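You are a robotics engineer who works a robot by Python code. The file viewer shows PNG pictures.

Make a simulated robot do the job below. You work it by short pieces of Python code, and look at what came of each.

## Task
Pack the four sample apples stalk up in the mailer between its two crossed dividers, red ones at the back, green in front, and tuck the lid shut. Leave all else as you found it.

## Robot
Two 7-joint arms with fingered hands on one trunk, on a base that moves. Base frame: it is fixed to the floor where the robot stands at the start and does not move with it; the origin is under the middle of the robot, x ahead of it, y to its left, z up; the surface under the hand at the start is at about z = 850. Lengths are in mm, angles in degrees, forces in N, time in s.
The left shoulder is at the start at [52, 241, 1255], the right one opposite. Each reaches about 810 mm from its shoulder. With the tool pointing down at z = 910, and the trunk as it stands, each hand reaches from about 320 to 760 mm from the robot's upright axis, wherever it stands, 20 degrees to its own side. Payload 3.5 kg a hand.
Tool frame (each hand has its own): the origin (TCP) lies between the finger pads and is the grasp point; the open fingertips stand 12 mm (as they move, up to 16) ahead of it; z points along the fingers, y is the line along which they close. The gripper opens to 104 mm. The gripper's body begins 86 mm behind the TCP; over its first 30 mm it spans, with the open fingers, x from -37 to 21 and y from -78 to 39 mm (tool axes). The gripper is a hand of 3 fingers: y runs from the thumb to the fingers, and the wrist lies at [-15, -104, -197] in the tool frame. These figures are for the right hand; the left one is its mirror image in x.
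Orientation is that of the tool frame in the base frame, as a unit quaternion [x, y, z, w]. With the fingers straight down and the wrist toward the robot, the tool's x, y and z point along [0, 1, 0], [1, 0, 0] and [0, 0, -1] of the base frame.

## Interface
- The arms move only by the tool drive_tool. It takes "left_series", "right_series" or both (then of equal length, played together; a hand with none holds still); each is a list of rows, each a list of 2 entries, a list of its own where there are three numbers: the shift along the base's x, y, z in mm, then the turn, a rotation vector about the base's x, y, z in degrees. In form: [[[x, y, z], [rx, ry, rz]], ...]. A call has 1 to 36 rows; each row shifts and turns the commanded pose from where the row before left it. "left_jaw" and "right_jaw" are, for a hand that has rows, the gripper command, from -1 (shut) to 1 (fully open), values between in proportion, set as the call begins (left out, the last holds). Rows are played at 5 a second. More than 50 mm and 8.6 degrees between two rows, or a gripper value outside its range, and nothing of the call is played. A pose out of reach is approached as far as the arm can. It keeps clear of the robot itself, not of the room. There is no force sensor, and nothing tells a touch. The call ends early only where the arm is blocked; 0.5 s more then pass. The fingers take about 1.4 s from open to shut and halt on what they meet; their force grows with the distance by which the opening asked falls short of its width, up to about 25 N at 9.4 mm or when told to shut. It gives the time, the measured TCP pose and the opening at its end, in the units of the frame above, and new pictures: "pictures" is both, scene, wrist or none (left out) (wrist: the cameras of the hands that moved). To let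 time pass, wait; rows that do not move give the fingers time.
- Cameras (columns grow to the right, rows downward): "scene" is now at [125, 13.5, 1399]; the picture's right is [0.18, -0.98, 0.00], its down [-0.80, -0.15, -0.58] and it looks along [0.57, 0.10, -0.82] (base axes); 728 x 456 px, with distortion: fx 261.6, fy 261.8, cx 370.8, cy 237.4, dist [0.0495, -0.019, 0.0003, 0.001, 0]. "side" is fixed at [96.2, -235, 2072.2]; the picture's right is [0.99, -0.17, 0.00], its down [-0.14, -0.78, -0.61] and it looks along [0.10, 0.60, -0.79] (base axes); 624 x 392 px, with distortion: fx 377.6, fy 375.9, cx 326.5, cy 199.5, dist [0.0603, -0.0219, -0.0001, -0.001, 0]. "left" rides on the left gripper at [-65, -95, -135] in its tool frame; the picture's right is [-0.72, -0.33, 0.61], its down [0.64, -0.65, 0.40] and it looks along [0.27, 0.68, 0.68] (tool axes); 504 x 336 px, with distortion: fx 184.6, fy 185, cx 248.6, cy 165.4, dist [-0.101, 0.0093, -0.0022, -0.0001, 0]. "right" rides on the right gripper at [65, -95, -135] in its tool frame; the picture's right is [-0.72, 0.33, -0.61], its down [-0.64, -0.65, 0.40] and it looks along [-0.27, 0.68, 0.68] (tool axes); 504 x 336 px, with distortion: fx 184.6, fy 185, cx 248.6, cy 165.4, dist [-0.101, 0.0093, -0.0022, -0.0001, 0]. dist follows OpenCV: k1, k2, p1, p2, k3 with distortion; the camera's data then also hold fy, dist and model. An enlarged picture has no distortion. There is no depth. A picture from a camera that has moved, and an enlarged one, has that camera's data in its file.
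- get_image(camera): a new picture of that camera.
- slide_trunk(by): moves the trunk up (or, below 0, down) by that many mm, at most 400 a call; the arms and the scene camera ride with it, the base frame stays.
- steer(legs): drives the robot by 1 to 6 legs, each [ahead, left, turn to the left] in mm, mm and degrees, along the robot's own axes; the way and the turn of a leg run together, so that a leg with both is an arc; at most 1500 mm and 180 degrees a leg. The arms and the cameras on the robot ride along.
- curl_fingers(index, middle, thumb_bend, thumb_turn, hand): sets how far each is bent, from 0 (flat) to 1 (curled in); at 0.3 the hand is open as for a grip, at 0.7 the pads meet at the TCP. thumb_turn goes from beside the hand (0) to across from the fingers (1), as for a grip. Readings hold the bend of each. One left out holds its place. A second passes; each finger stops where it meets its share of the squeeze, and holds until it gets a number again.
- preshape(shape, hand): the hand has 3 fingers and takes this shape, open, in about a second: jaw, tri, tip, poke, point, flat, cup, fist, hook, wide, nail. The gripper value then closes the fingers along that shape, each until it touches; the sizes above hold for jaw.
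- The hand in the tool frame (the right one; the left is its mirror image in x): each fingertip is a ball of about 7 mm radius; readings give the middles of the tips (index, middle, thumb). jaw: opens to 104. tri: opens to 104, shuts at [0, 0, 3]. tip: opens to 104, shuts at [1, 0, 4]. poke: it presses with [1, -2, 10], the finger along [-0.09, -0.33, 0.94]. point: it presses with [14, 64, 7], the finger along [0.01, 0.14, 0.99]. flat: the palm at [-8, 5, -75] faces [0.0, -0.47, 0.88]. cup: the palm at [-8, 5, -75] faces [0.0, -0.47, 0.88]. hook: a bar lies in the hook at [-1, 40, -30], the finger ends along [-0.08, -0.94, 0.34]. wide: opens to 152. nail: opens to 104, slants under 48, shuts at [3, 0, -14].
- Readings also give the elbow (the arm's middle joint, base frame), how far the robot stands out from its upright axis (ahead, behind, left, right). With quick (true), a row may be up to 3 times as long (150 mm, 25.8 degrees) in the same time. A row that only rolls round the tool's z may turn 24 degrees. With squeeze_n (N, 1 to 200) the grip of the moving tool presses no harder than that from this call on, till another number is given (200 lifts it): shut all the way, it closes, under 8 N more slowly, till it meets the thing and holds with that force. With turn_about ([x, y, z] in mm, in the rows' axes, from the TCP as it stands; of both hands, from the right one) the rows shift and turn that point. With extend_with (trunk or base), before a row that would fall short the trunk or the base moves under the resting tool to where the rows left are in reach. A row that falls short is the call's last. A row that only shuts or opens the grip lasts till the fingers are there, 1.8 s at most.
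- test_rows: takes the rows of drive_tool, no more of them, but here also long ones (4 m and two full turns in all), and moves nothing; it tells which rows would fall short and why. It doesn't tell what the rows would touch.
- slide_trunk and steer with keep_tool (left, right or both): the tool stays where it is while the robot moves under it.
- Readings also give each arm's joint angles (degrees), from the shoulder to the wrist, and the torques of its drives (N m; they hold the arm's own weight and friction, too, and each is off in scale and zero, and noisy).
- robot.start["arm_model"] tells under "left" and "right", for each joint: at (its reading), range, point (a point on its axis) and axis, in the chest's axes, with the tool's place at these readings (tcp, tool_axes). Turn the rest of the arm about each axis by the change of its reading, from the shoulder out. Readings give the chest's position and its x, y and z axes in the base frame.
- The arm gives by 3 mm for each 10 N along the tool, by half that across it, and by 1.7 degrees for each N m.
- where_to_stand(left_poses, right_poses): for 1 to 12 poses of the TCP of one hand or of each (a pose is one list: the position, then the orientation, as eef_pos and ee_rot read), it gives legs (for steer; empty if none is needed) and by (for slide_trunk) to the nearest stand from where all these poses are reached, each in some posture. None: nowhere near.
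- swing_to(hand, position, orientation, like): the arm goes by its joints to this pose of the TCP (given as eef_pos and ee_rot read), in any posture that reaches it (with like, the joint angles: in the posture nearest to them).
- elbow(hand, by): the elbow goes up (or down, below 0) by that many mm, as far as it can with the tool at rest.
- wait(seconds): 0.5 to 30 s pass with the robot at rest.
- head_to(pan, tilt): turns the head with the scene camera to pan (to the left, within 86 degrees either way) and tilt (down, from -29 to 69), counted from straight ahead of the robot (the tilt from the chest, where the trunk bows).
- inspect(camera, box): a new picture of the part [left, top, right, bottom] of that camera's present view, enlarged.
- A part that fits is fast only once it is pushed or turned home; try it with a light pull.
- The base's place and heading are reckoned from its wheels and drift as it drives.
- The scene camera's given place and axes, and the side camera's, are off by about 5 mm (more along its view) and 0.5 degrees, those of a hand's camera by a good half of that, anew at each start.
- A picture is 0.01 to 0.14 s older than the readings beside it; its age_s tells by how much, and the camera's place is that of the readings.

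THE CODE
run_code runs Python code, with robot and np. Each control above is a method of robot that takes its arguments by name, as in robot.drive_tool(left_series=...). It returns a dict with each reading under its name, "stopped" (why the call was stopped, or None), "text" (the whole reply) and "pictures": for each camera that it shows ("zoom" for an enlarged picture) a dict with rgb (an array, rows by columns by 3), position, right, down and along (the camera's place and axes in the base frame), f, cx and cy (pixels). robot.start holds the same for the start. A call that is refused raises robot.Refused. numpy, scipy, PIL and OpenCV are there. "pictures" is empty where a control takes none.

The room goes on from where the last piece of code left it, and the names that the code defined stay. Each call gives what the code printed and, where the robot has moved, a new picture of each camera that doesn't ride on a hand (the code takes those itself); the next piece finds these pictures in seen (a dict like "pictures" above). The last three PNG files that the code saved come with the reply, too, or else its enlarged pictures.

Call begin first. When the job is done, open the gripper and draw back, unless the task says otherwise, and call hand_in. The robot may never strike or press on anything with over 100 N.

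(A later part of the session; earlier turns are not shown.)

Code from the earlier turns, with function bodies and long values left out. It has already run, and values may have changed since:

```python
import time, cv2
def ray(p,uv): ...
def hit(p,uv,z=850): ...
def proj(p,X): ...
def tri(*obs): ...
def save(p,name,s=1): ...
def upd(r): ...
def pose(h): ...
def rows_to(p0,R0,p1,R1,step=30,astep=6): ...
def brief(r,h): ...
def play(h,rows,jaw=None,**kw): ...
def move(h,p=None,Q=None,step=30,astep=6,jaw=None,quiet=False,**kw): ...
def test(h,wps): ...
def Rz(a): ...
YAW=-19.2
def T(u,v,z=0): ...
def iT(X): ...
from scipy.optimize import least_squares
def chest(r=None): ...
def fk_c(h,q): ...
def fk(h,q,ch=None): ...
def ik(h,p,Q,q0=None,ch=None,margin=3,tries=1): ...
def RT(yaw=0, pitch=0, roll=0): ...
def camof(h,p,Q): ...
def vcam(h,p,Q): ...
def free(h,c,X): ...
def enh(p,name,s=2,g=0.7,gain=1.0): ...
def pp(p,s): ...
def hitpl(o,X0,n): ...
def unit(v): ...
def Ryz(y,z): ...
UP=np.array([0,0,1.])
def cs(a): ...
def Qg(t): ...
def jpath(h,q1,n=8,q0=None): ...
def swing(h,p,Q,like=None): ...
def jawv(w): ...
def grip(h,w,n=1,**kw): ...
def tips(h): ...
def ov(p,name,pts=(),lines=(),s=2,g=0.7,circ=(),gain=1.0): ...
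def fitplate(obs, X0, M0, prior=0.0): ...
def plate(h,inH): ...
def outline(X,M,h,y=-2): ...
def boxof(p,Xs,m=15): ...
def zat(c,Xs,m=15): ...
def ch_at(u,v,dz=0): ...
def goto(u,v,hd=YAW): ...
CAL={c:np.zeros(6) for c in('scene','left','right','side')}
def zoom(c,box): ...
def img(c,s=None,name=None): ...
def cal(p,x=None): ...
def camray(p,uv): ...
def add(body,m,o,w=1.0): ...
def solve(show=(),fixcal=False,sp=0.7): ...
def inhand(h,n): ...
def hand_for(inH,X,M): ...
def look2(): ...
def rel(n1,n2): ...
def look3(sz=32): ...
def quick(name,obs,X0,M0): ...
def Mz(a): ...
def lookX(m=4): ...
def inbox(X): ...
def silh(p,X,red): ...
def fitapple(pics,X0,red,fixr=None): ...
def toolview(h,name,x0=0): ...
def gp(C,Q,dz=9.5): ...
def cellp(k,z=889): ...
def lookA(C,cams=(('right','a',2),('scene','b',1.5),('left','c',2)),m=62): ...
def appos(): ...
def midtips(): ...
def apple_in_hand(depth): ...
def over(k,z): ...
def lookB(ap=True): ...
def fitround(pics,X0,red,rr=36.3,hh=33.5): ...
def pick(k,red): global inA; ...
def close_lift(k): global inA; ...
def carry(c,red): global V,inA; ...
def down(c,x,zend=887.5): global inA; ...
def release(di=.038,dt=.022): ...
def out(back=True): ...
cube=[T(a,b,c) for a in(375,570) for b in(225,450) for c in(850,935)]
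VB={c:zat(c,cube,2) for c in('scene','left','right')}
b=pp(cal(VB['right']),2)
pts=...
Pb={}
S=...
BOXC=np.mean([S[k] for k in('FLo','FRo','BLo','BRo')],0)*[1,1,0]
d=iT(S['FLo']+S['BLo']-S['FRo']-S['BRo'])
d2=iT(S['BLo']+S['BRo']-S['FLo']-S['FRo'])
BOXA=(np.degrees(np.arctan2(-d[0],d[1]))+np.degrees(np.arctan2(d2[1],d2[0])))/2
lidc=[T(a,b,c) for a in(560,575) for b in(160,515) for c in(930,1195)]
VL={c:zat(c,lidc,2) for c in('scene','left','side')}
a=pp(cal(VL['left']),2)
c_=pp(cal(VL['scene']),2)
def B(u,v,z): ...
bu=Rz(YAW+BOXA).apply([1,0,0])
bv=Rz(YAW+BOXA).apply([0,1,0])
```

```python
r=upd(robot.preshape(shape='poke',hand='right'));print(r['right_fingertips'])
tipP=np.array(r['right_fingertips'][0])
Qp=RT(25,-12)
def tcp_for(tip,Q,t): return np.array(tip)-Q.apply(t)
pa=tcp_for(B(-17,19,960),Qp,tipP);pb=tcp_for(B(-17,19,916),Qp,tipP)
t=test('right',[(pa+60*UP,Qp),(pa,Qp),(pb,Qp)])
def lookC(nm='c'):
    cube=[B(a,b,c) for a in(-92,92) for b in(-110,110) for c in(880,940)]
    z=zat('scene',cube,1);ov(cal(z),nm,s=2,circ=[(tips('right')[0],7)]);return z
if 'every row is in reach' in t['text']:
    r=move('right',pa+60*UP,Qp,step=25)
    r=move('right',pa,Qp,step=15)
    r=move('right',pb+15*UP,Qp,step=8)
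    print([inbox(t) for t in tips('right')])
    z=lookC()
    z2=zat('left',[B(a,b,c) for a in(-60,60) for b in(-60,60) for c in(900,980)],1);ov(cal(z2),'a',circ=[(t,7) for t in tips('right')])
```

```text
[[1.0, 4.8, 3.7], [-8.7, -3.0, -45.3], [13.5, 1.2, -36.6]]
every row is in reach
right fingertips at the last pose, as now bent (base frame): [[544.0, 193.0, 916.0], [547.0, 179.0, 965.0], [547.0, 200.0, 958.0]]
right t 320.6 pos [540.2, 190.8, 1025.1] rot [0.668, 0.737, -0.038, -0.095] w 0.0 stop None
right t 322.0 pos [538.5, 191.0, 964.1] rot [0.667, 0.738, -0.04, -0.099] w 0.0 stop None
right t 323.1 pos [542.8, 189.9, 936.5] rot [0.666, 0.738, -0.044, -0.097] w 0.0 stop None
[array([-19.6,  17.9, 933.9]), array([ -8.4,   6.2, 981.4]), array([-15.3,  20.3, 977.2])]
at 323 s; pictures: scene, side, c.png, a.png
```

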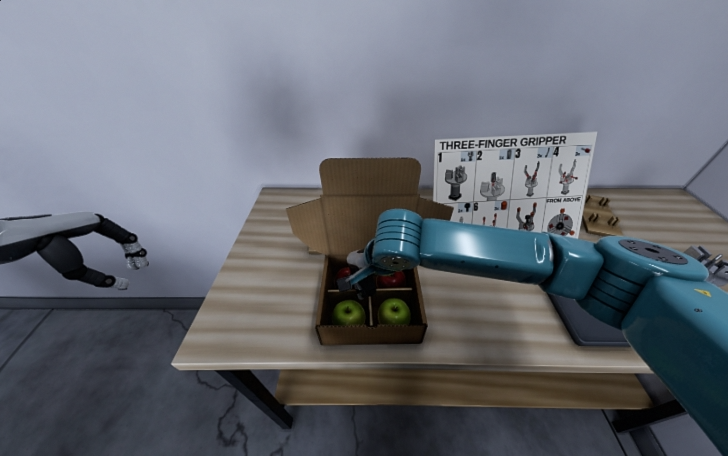

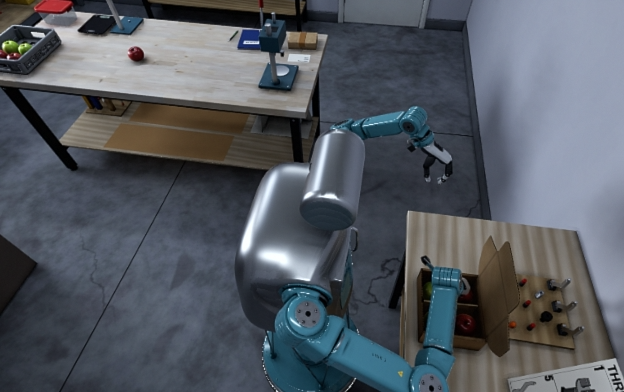

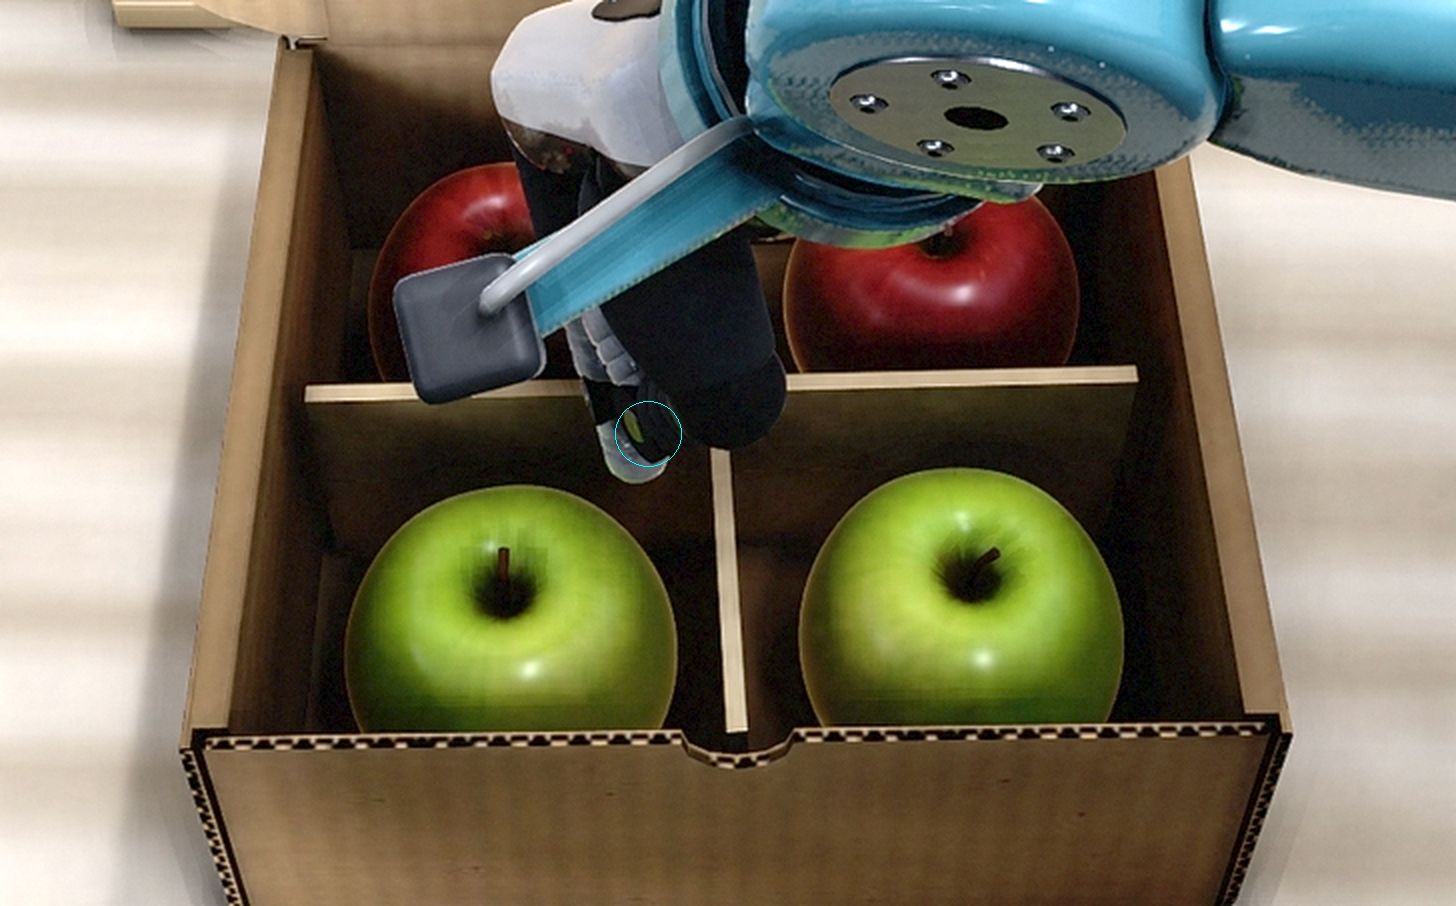

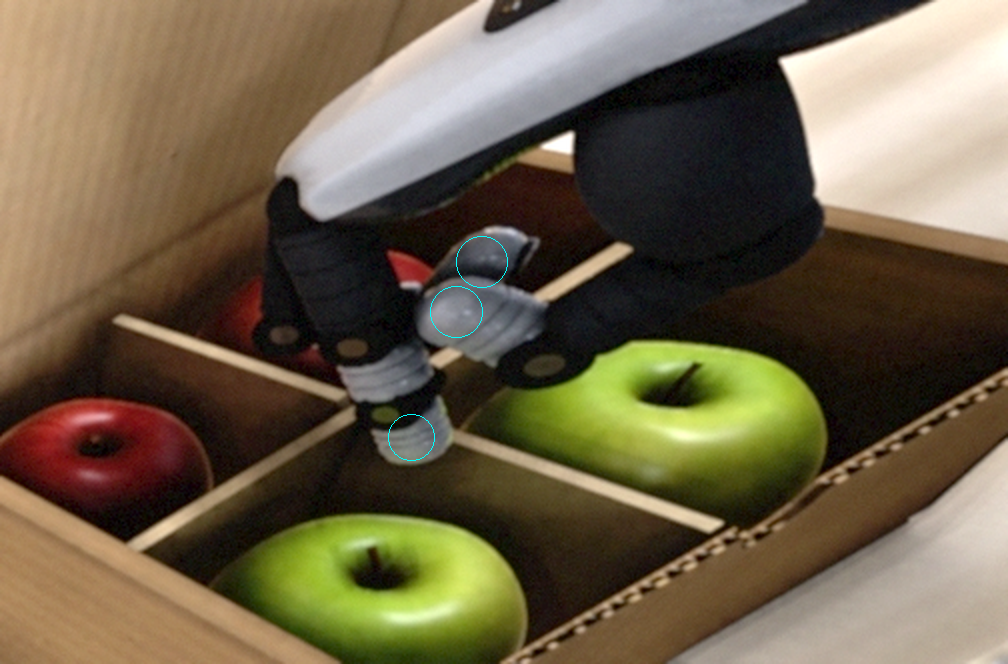

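```python
def rect(p,z,ur=(-105,105),vr=(-120,120),res=5):
    p=cal(p)
    vs,us=np.meshgrid(np.arange(vr[1],vr[0],-1/res),np.arange(ur[1],ur[0],-1/res))
    W=BOXC+Rz(YAW+BOXA).apply(np.stack([us.ravel(),vs.ravel(),np.full(us.size,z)],1))-p['position']
    d=W@p['along'];u=(W@p['right']/d*p['f']+p['cx']).reshape(us.shape);v=(W@p['down']/d*p['f']+p['cy']).reshape(us.shape)
    return cv2.remap(p['rgb'],u.astype(np.float32),v.astype(np.float32),cv2.INTER_LINEAR)
REF={zz:rect(VB['scene'],zz) for zz in(924.8,937.5)}
FE={'D1L':(-2.5,94,924.8),'D1R':(0.4,-90.8,924.8),'D2n':(-80,0,924.8),'D2f':(81.2,6.5,924.8),'FL':(-89,103,937.5),'FR':(-89,-103,937.5)}
def track(p):
    cur={zz:rect(p,zz) for zz in REF};o={}
    for k,(u,v,zz) in FE.items():
        r0=int(round((105-u)*5));c0=int(round((120-v)*5));hh=26 if k!='D2n' else 18;m=45
        g=lambda a:cv2.cvtColor(a,cv2.COLOR_RGB2GRAY).astype(np.float32)
        tp=g(REF[zz][r0-hh:r0+hh,c0-hh:c0+hh]);S_=g(cur[zz][r0-hh-m:r0+hh+m,c0-hh-m:c0+hh+m])
        cc=cv2.matchTemplate(S_,tp,cv2.TM_CCOEFF_NORMED);i,j=np.unravel_index(cc.argmax(),cc.shape)
        o[k]=(-(i-m)/5,-(j-m)/5,round(float(cc.max()),2))
    b=(np.array(o['FL'][:2])+np.array(o['FR'][:2]))/2
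    print({k:((np.array(FE[k][:2])+v[:2]-b).round(1).tolist(),v[2]) for k,v in o.items() if k[0]=='D'},'box shift',b)
    return o
track(z)
r=move('right',pose('right')[0]+(B(-19,16.5,918)-tips('right')[0]),Qp,step=4)
z=lookC();track(z);print(inbox(tips('right')[0]))
for i in range(2):
    r=play('right',[[(bu*1.5-bv*1.0).tolist(),[0,0,0]]]*2)
    z=lookC();track(z);print(inbox(tips('right')[0]))
```

```text
{'D1L': ([-2.5, 94.0], 0.99), 'D1R': ([0.4, -90.8], 0.99), 'D2n': ([-80.0, 0.0], 0.99), 'D2f': ([90.2, 3.3], 0.54)} box shift [0. 0.]
right t 324.5 pos [543.7, 188.7, 919.4] rot [0.667, 0.738, -0.039, -0.095] w 0.0 stop None
{'D1L': ([-2.4, 94.0], 0.99), 'D1R': ([0.3, -90.8], 0.99), 'D2n': ([-79.9, -0.2], 0.99), 'D2f': ([75.9, 0.9], 0.55)} box shift [-0.1  0. ]
[-18.3  17.1 916.8]
{'D1L': ([-2.4, 94.0], 0.99), 'D1R': ([0.3, -90.8], 0.99), 'D2n': ([-79.9, 0.0], 0.99), 'D2f': ([83.5, -2.5], 0.51)} box shift [-0.1  0. ]
[-15.2  15.3 918.1]
{'D1L': ([-2.5, 94.0], 0.99), 'D1R': ([0.4, -90.8], 1.0), 'D2n': ([-80.0, 0.0], 0.99), 'D2f': ([74.0, 2.7], 0.46)} box shift [0. 0.]
[-15.   12.3 918.3]
at 326 s; pictures: scene, side, c.png
```

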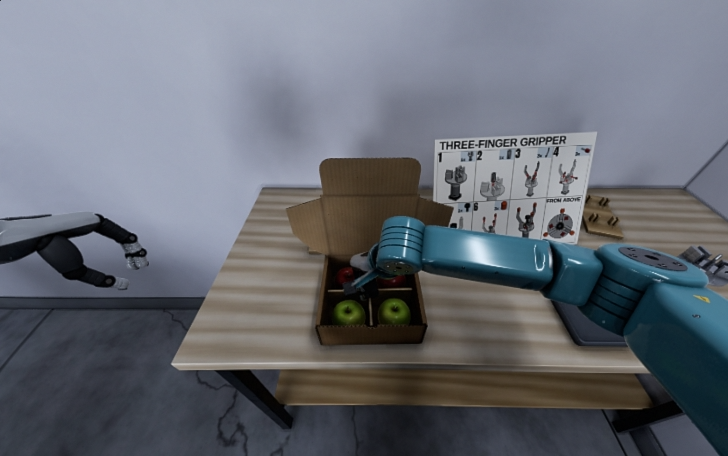

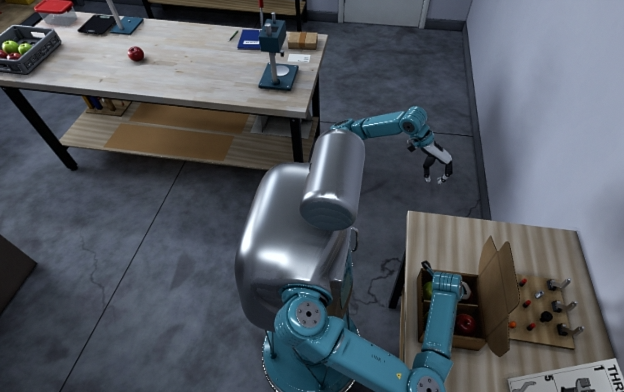

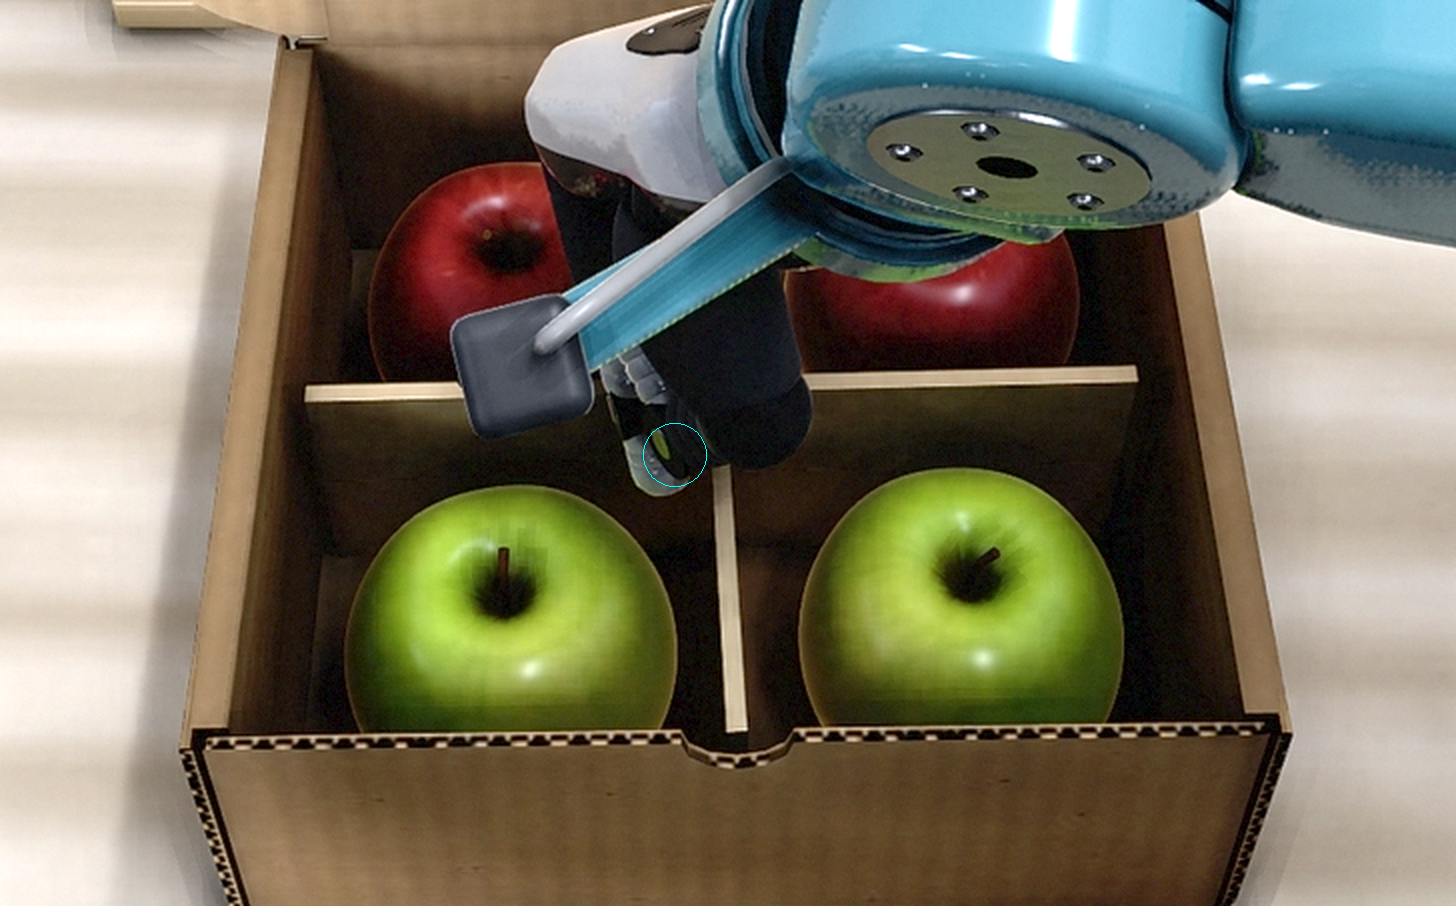

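```python
for i in range(10):
    o=track(z)
    b=(np.array(o['FL'][:2])+np.array(o['FR'][:2]))/2
    du=o['D2n'][0]-b[0];vv=1.6+(o['D1L'][1]+o['D1R'][1])/2-b[1]
    su=1.5 if du<2.6 else 0;sv=-1.0 if vv>0.35 else 0
    print(i,round(du,1),round(vv,1),inbox(tips('right')[0]))
    if (su==0 and sv==0) or np.abs(b).max()>1: break
    r=play('right',[[(bu*su+bv*sv).tolist(),[0,0,0]],[[0,0,0],[0,0,0]]])
    z=lookC()
```

```text
{'D1L': ([-2.5, 94.0], 0.99), 'D1R': ([0.4, -90.8], 1.0), 'D2n': ([-80.0, 0.0], 0.99), 'D2f': ([74.0, 2.7], 0.46)} box shift [0. 0.]
0 0.0 1.6 [-15.   12.3 918.3]
{'D1L': ([-2.5, 93.9], 0.99), 'D1R': ([0.4, -90.9], 0.99), 'D2n': ([-80.0, -0.1], 0.99), 'D2f': ([76.4, -0.0], 0.47)} box shift [0.  0.1]
1 0.0 1.5 [-11.9  11.4 918.6]
{'D1L': ([-2.5, 94.0], 0.99), 'D1R': ([0.4, -90.8], 0.99), 'D2n': ([-80.0, 0.0], 0.99), 'D2f': ([77.2, -1.7], 0.46)} box shift [0. 0.]
2 0.0 1.6 [-10.9  11.6 916.8]
{'D1L': ([-2.5, 93.9], 0.99), 'D1R': ([0.4, -90.9], 0.99), 'D2n': ([-80.0, -0.3], 0.99), 'D2f': ([79.2, -2.6], 0.48)} box shift [0.  0.1]
3 0.0 1.5 [ -8.5  10.  917.6]
{'D1L': ([-1.3, 94.0], 0.99), 'D1R': ([1.4, -90.8], 1.0), 'D2n': ([-79.4, -1.0], 0.99), 'D2f': ([90.2, -2.5], 0.41)} box shift [0. 0.]
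4 0.6 1.6 [ -8.7   9.1 918.7]
{'D1L': ([0.1, 94.0], 0.99), 'D1R': ([2.8, -90.8], 0.99), 'D2n': ([-78.4, -2.8], 0.98), 'D2f': ([74.6, 11.5], 0.38)} box shift [0. 0.]
5 1.6 1.6 [ -6.5   7.9 918.9]
{'D1L': ([1.3, 93.4], 0.98), 'D1R': ([3.8, -91.4], 0.99), 'D2n': ([-77.4, -4.0], 0.98), 'D2f': ([74.0, 9.5], 0.37)} box shift [0. 0.]
6 2.6 1.0 [ -4.5   5.9 918. ]
{'D1L': ([2.1, 92.6], 0.98), 'D1R': ([4.6, -92.2], 0.99), 'D2n': ([-76.6, -5.6], 0.98), 'D2f': ([75.6, 8.7], 0.39)} box shift [0. 0.]
7 3.4 0.2 [ -4.5   5.8 916.8]
at 330 s; pictures: scene, side, c.png
```

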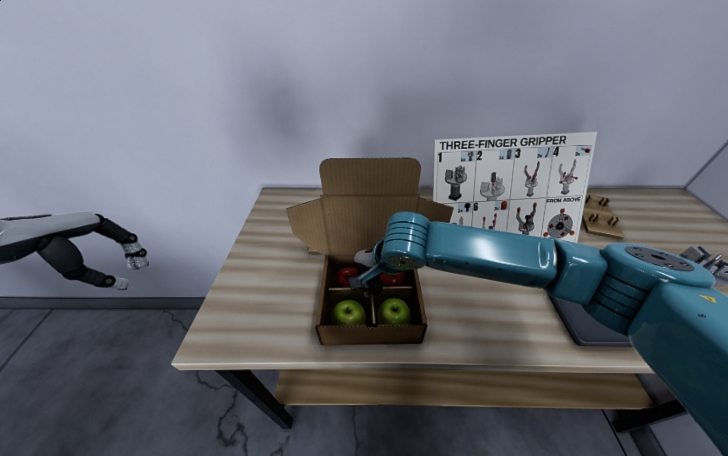

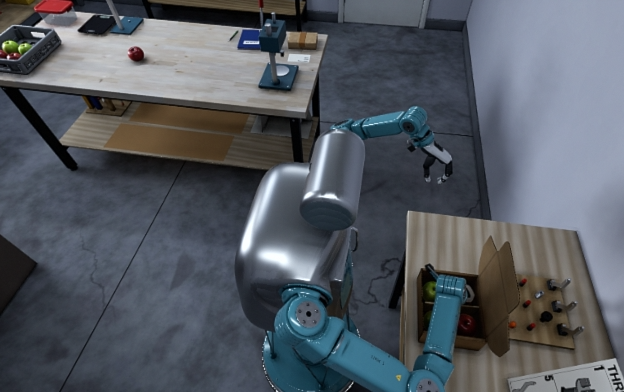

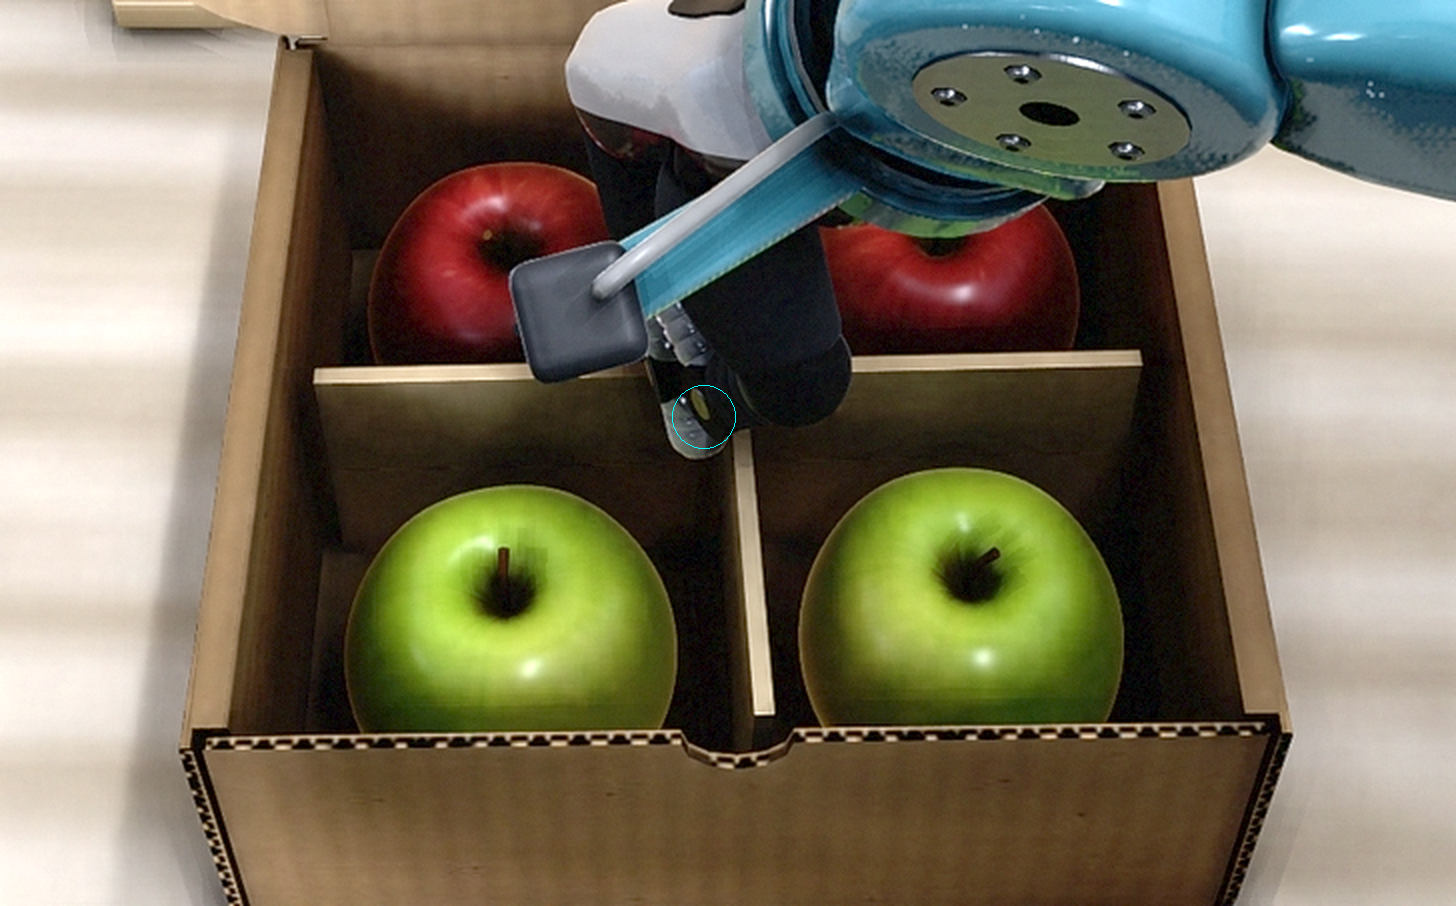

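```python
r=play('right',[[(-bu*2.5+bv*2.5).tolist(),[0,0,0]]]*2+[[[0,0,10],[0,0,0]]]*4)
r=move('right',B(-50,-120,1030),Qp,step=25)
z=lookC();track(z)
# side camera against the box as it lies now
s_=pp(VL['side'],2)
SO=[((-91,108,937.5),s_(241,289)),((91,108,937.5),s_(512,320)),((91,-108,937.5),s_(550,638)),((91,170,1080),s_(573,129)),((91,-169.5,1080),s_(657,678)),((91,-170,1012),s_(611,712)),((91,170,1012),s_(537,178)),((-91,108,853),s_(219,335)),((91,-108,853),s_(508,684)),((91,96.5,1113),s_(607,204))]
def f(x):
    p=cal(VL['side'],x);return np.concatenate([(proj(p,[B(*m) for m,o in SO])-np.array([o[1] for m,o in SO])).ravel(),x/np.array([8,8,8,.6,.6,.6])*.7])
s=least_squares(f,np.zeros(6));CAL['side']=s.x;print(s.x,np.abs(s.fun[:-6]).max())
WING=[(3,0),(3,8),(11,26),(28,45),(49,61),(73,74),(141,74),(169,0)]
def lidframe(al):
    c,s=cs(al);return np.array([-c,0,s]),np.array([-s,0,-c])   # along the lid, inner normal
def lidpt(al,s,v,n=0):
    a,nn=lidframe(al);return np.array([90,0,938.])+a*s+nn*n+np.array([0,v,0])
def wingpt(al,ph,sg,s,w,o=0):   # sg=+1 left, -1 right; o: offset to the outer face side
    c,sn=cs(ph);return lidpt(al,s,sg*(95.7+w*c+o*sn),w*sn-o*c)
def tuckpt(al,ta,v,w,o=0):
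    c,sn=cs(ta);return lidpt(al,175+w*c+o*sn,v,w*sn-o*c)
def lidlines(al,pl,pr,ta):
    L=[[lidpt(al,s,v) for s,v in[(0,96),(175,96),(175,-96),(0,-96)]],[wingpt(al,pl,1,*q) for q in WING],[wingpt(al,pr,-1,*q) for q in WING],
       [tuckpt(al,ta,v,w) for v,w in[(92,0),(91,56),(86,69),(74,76),(-74,76),(-86,69),(-91,56),(-92,0)]]]
    return [[B(*x) for x in l] for l in L]
RIM=lambda:[B(a,b,937.5) for a,b in[(-88.5,-99),(88.5,-99),(88.5,99),(-88.5,99),(-88.5,-99)]]
def lookL(st=None,cams=('scene','side'),top=1195,w=175):
    out={}
    cube=[B(a,b,c) for a in(-100,100) for b in(-w,w) for c in(900,top)]
    for c in cams:
        try: z=zat(c,cube,1)
        except robot.Refused: z=img(c)
        out[c]=z
        ov(cal(z),c,lines=(lidlines(*st)+[RIM()]) if st else [],s={'scene':1.6,'side':1.7}.get(c,2),circ=[(t,7) for h in('left','right') for t in tips(h)] if st else [])
    return out
QR=Ryz(bu,bv);QL_=Ryz(bu,-bv);FT=np.array([-2.5,59,3.5]);FTL=np.array([2.5,59,3.5])
def pushR(ph,al=90,s=82,w=56,o=9): return B(*wingpt(al,ph,-1,s,w,o))-QR.apply(FT)
def pushL(ph,al=90,s=82,w=56,o=9): return B(*wingpt(al,ph,1,s,w,o))-QL_.apply(FTL)
test('right',[(B(-20,-230,1040),QR),(pushR(0,w=110,o=22),QR),(pushR(0,o=22),QR)]+[(pushR(a),QR) for a in(0,30,60,90,120)])
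test('left',[(B(-20,230,1040),QL_),(pushL(0,w=110,o=22),QL_),(pushL(0,o=22),QL_)]+[(pushL(a),QL_) for a in(0,30,60,90,120)])
```

```text
right t 333.4 pos [470.5, 68.7, 1027.3] rot [0.667, 0.737, -0.04, -0.096] w 0.0 stop None
{'D1L': ([1.9, 92.5], 0.98), 'D1R': ([4.4, -92.1], 0.99), 'D2n': ([-76.4, -5.5], 0.98), 'D2f': ([84.6, 3.0], 0.98)} box shift [0.  0.1]
[ -8.7 -16.4   2.8  -0.4   0.1   0.3] 2.470864253938629
every row is in reach
right fingertips at the last pose, as now bent (base frame): [[512.0, 104.0, 1026.0], [493.0, 57.0, 1015.0], [496.0, 63.0, 1030.0]]
every row is in reach
left fingertips at the last pose, as now bent (base frame): [[574.0, 242.0, 1028.0], [574.0, 242.0, 1011.0], [539.0, 254.0, 1022.0]]
at 333 s; pictures: scene, side, c.png
```

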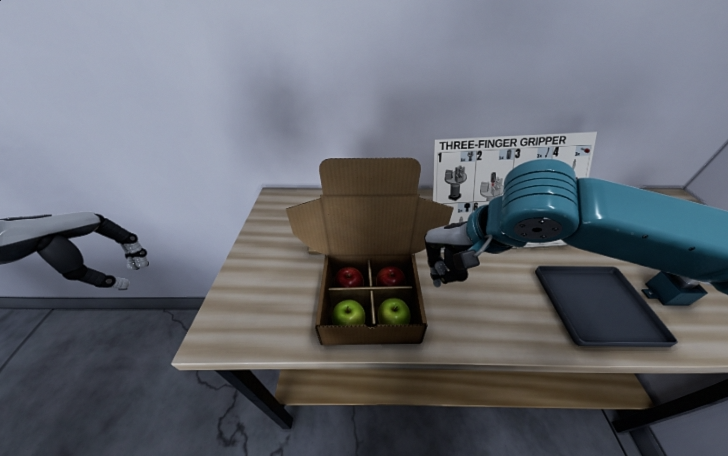

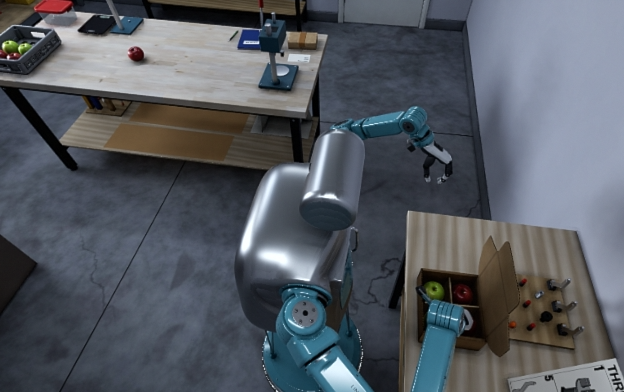

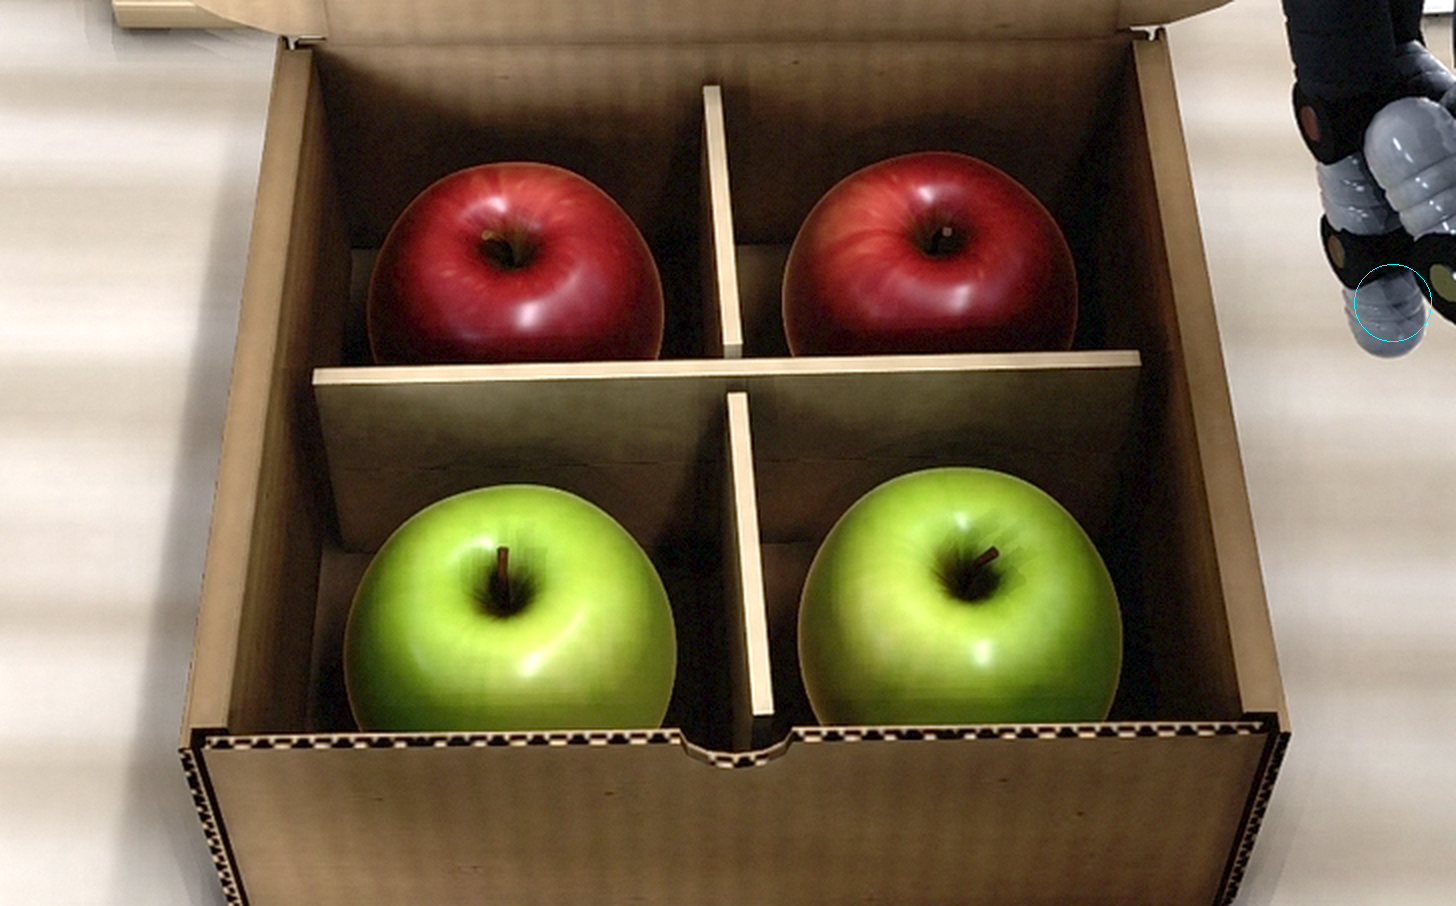

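```python
r=move('right',B(-30,-200,1060),Qp,step=30)
r=upd(robot.preshape(shape='jaw',hand='right'));r=upd(robot.preshape(shape='jaw',hand='left'))
r=move('right',B(-20,-240,1050),QR,step=30,astep=7);print(r['right_joint angles'],iT(r['right_elbow']))
r=move('left',B(-20,250,1040),QL_,step=30,astep=7);print(r['left_joint angles'],iT(r['left_elbow']))
r=move('left',pushL(0,w=110,o=22),QL_,step=20)
r=move('left',pushL(0,o=20),QL_,step=12)
print(r['left_fingertips'],[inbox(t) for t in tips('left')])
V=lookL((90,0,0,0),('scene','side','right'))
```

```text
right t 334.5 pos [465.7, -10.6, 1061.6] rot [0.667, 0.738, -0.041, -0.096] w 0.0 stop None
right t 339.7 pos [462.9, -54.9, 1050.9] rot [0.57, 0.418, 0.571, -0.417] w 102.6 stop None
[6.9, 62.9, -20.6, 100.4, 165.0, -37.3, -19.5] [  94.5 -163.3 1105.1]
left t 342.5 pos [610.0, 412.1, 1039.4] rot [0.571, 0.417, -0.57, 0.418] w 97.6 stop None
[1.2, 21.0, 22.2, 103.1, 105.3, -68.2, 17.2] [ 70.4 696.9 972.5]
left t 344.1 pos [669.4, 350.9, 1021.4] rot [0.571, 0.417, -0.571, 0.417] w 97.6 stop None
left t 345.6 pos [649.7, 304.0, 1022.2] rot [0.571, 0.417, -0.57, 0.418] w 97.6 stop None
[[-5.8, 57.1, 3.2], [10.8, 59.0, 3.0], [-0.1, -59.1, 1.8]] [array([ 106.3,  154.2, 1028.1]), array([ 108.2,  154.4, 1011.5]), array([  -9.9,  155.6, 1022.2])]
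at 346 s; pictures: scene, side, scene.png, side.png, right.png
```

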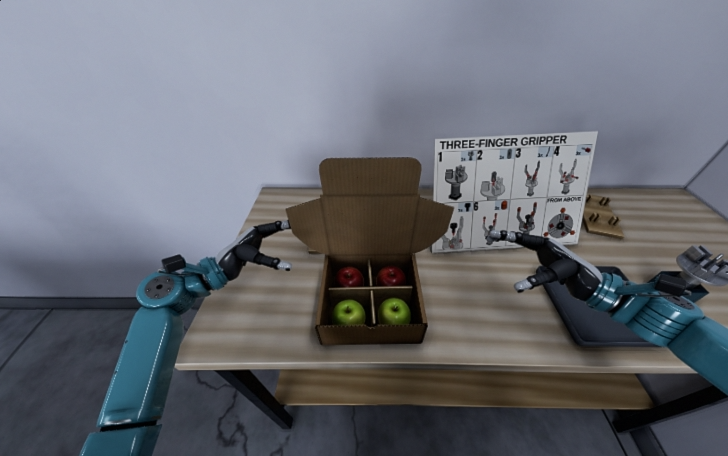

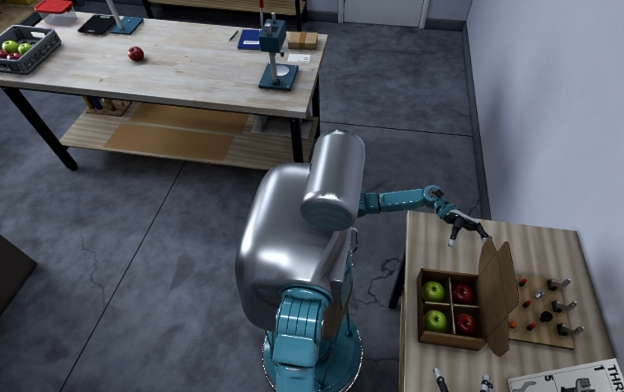

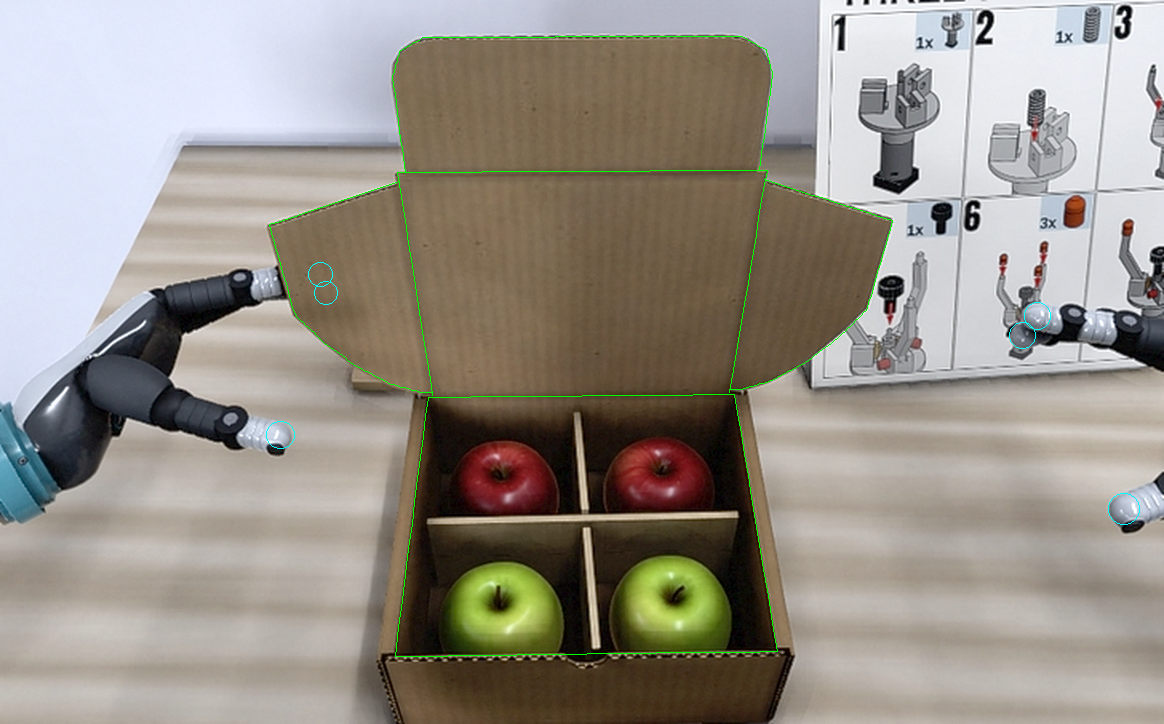

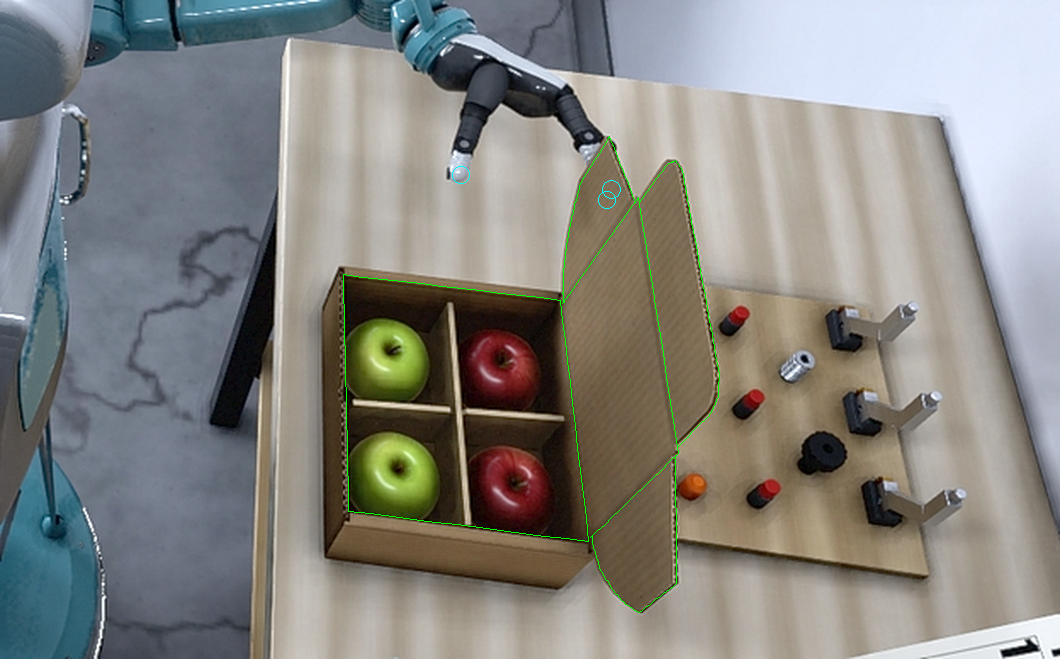

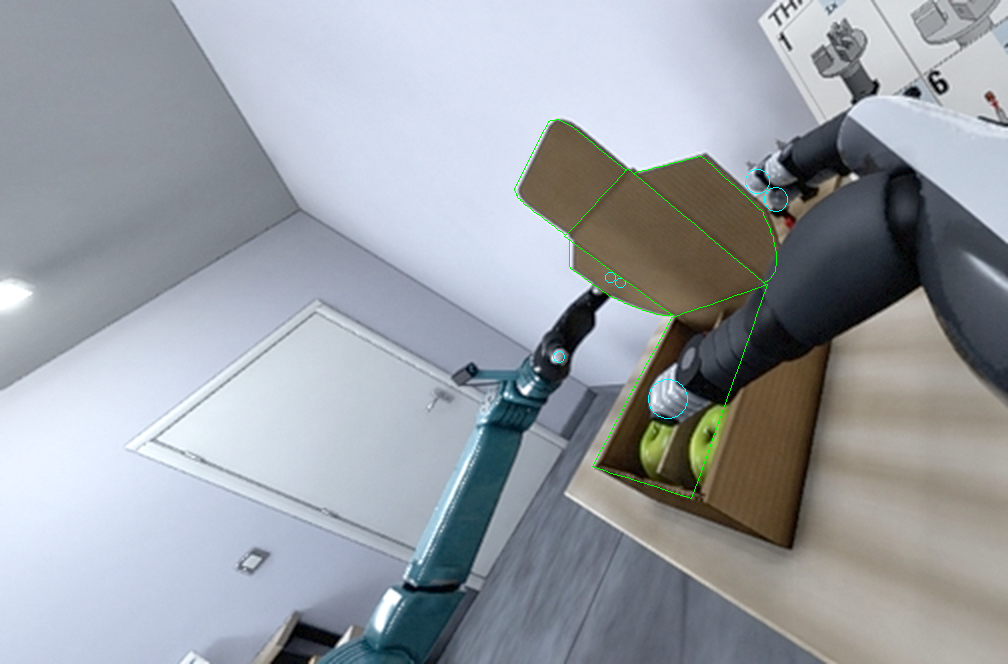

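```python
def path(h,ps,Q=None):
    p0,R0=pose(h);rows=[]
    for i,p in enumerate(ps):
        Qi=R0 if Q is None else (Q[i] if isinstance(Q,list) else Q)
        rows.append([(np.array(p)-p0).tolist(),(Qi*R0.inv()).as_rotvec(degrees=True).tolist()]);p0=np.array(p);R0=Qi
    return rows
r=play('left',path('left',[pushL(0,o=14),pushL(0,o=9)]+[pushL(a) for a in range(5,31,5)],QL_));brief(r,'left')
V=lookL((90,30,0,0),('scene','side'))
```

```text
left t 347.7 pos [615.2, 311.2, 1025.7] rot [0.57, 0.418, -0.569, 0.419] w 98.0 stop None
at 348 s; pictures: scene, side, scene.png, side.png
```

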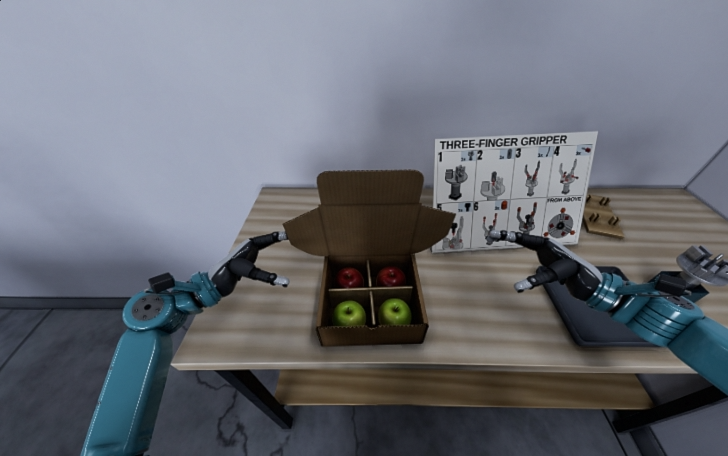

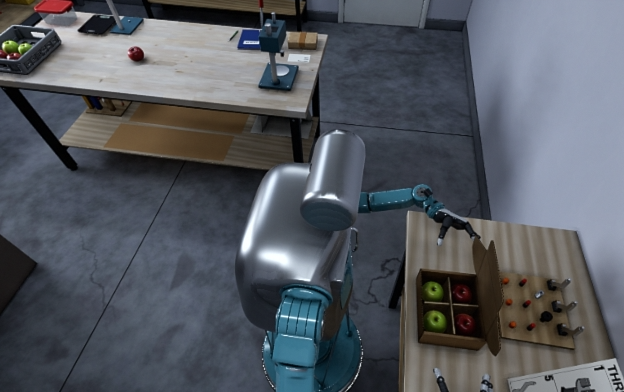

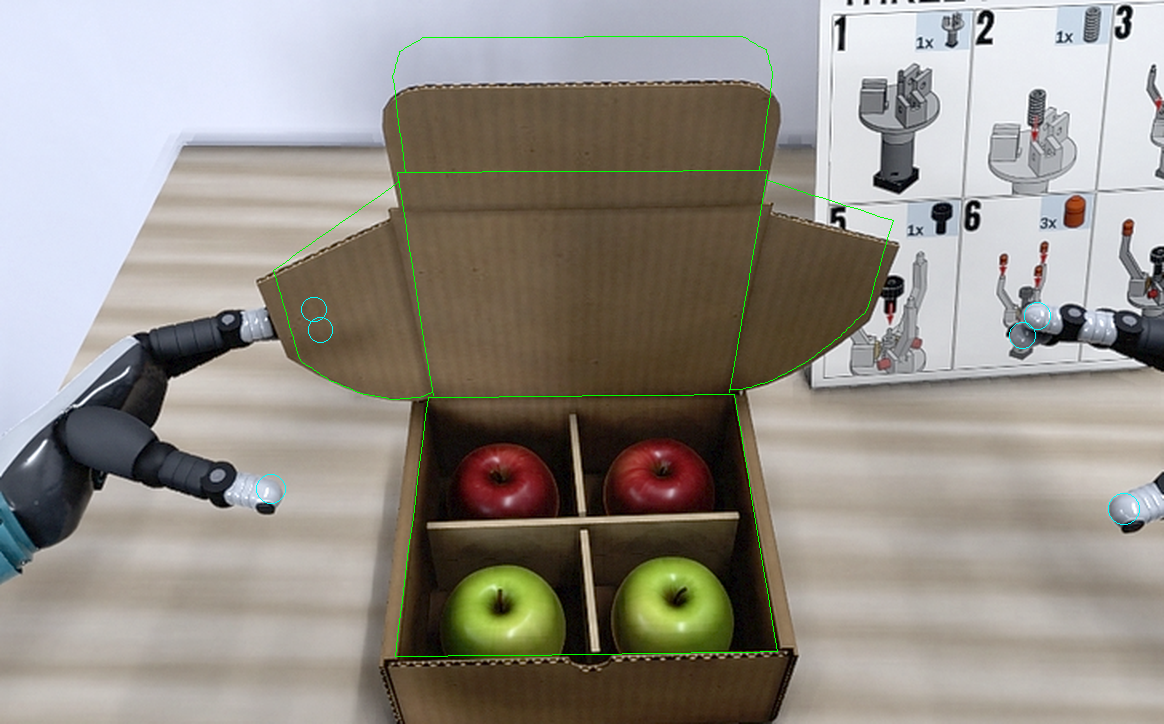

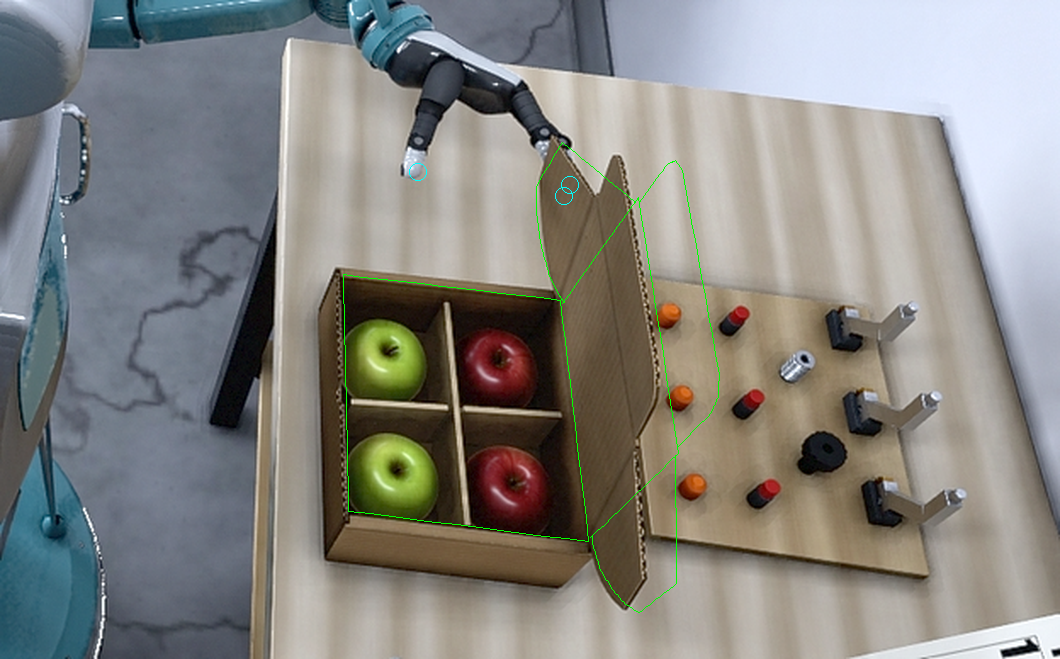

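```python
def fitlid(obs,x0,free=(0,1,2,3,4,5,6)):
    # x: al,pl,pr,ta,du,dv,dyaw ; obs: (kind,args,(pic,uv))
    x0=np.array(x0,float);free=list(free)
    def W(x,k,a):
        p={'box':lambda:np.array(a,float),'lid':lambda:lidpt(x[0],*a),'wl':lambda:wingpt(x[0],x[1],1,*a),'wr':lambda:wingpt(x[0],x[2],-1,*a),'tk':lambda:tuckpt(x[0],x[3],*a)}[k]()
        return B(*(Rz(x[6]).apply(p)+[x[4],x[5],0]))
    def f(y):
        x=x0.copy();x[free]=y;o=[]
        for k,a,(p,uv) in obs:
            p=cal(p);oo,v=ray(p,uv);d=W(x,k,a)-oo;e=d-v*(d@v);o+=[e@p['right'],e@p['down']]
        return np.concatenate([o,(y-x0[free])*.01])
    s=least_squares(f,x0[free],loss='soft_l1');x=x0.copy();x[free]=s.x
    print('al,pl,pr,ta,du,dv,dyaw',x,'err',np.linalg.norm(s.fun[:2*len(obs)].reshape(-1,2),axis=1).round(1).tolist());return x
a=pp(V['scene'],1.6);b=pp(V['side'],1.7)
x=fitlid([('box',(-91,108,937.5),a(379,661)),('box',(-91,-108,937.5),a(798,652)),('box',(-91,108,937.5),b(335,268)),('lid',(175,96),a(390,210)),('lid',(175,-96),a(772,203)),('wl',(141,74),a(257,280)),('wl',(141,74),b(553,138)),('wr',(141,74),a(899,245)),('wr',(141,74),b(645,578)),('tk',(0,76),a(582,84))],[80,15,0,0,0,0,0])
r=play('left',path('left',[pushL(a) for a in(20,10,0)]+[pushL(0,o=18)],QL_));brief(r,'left')
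upd(robot.wait(seconds=1))
V=lookL((90,0,0,0),('scene','side'))
```

```text
al,pl,pr,ta,du,dv,dyaw [81.2 13.6  0.3 -1.2  0.2 -0.2  1. ] err [1.9, 0.2, 2.9, 0.3, 0.1, 1.2, 2.0, 0.3, 0.5, 0.6]
left t 348.9 pos [647.1, 300.1, 1019.8] rot [-0.571, -0.417, 0.572, -0.415] w 98.1 stop None
at 350 s; pictures: scene, side, scene.png, side.png
```

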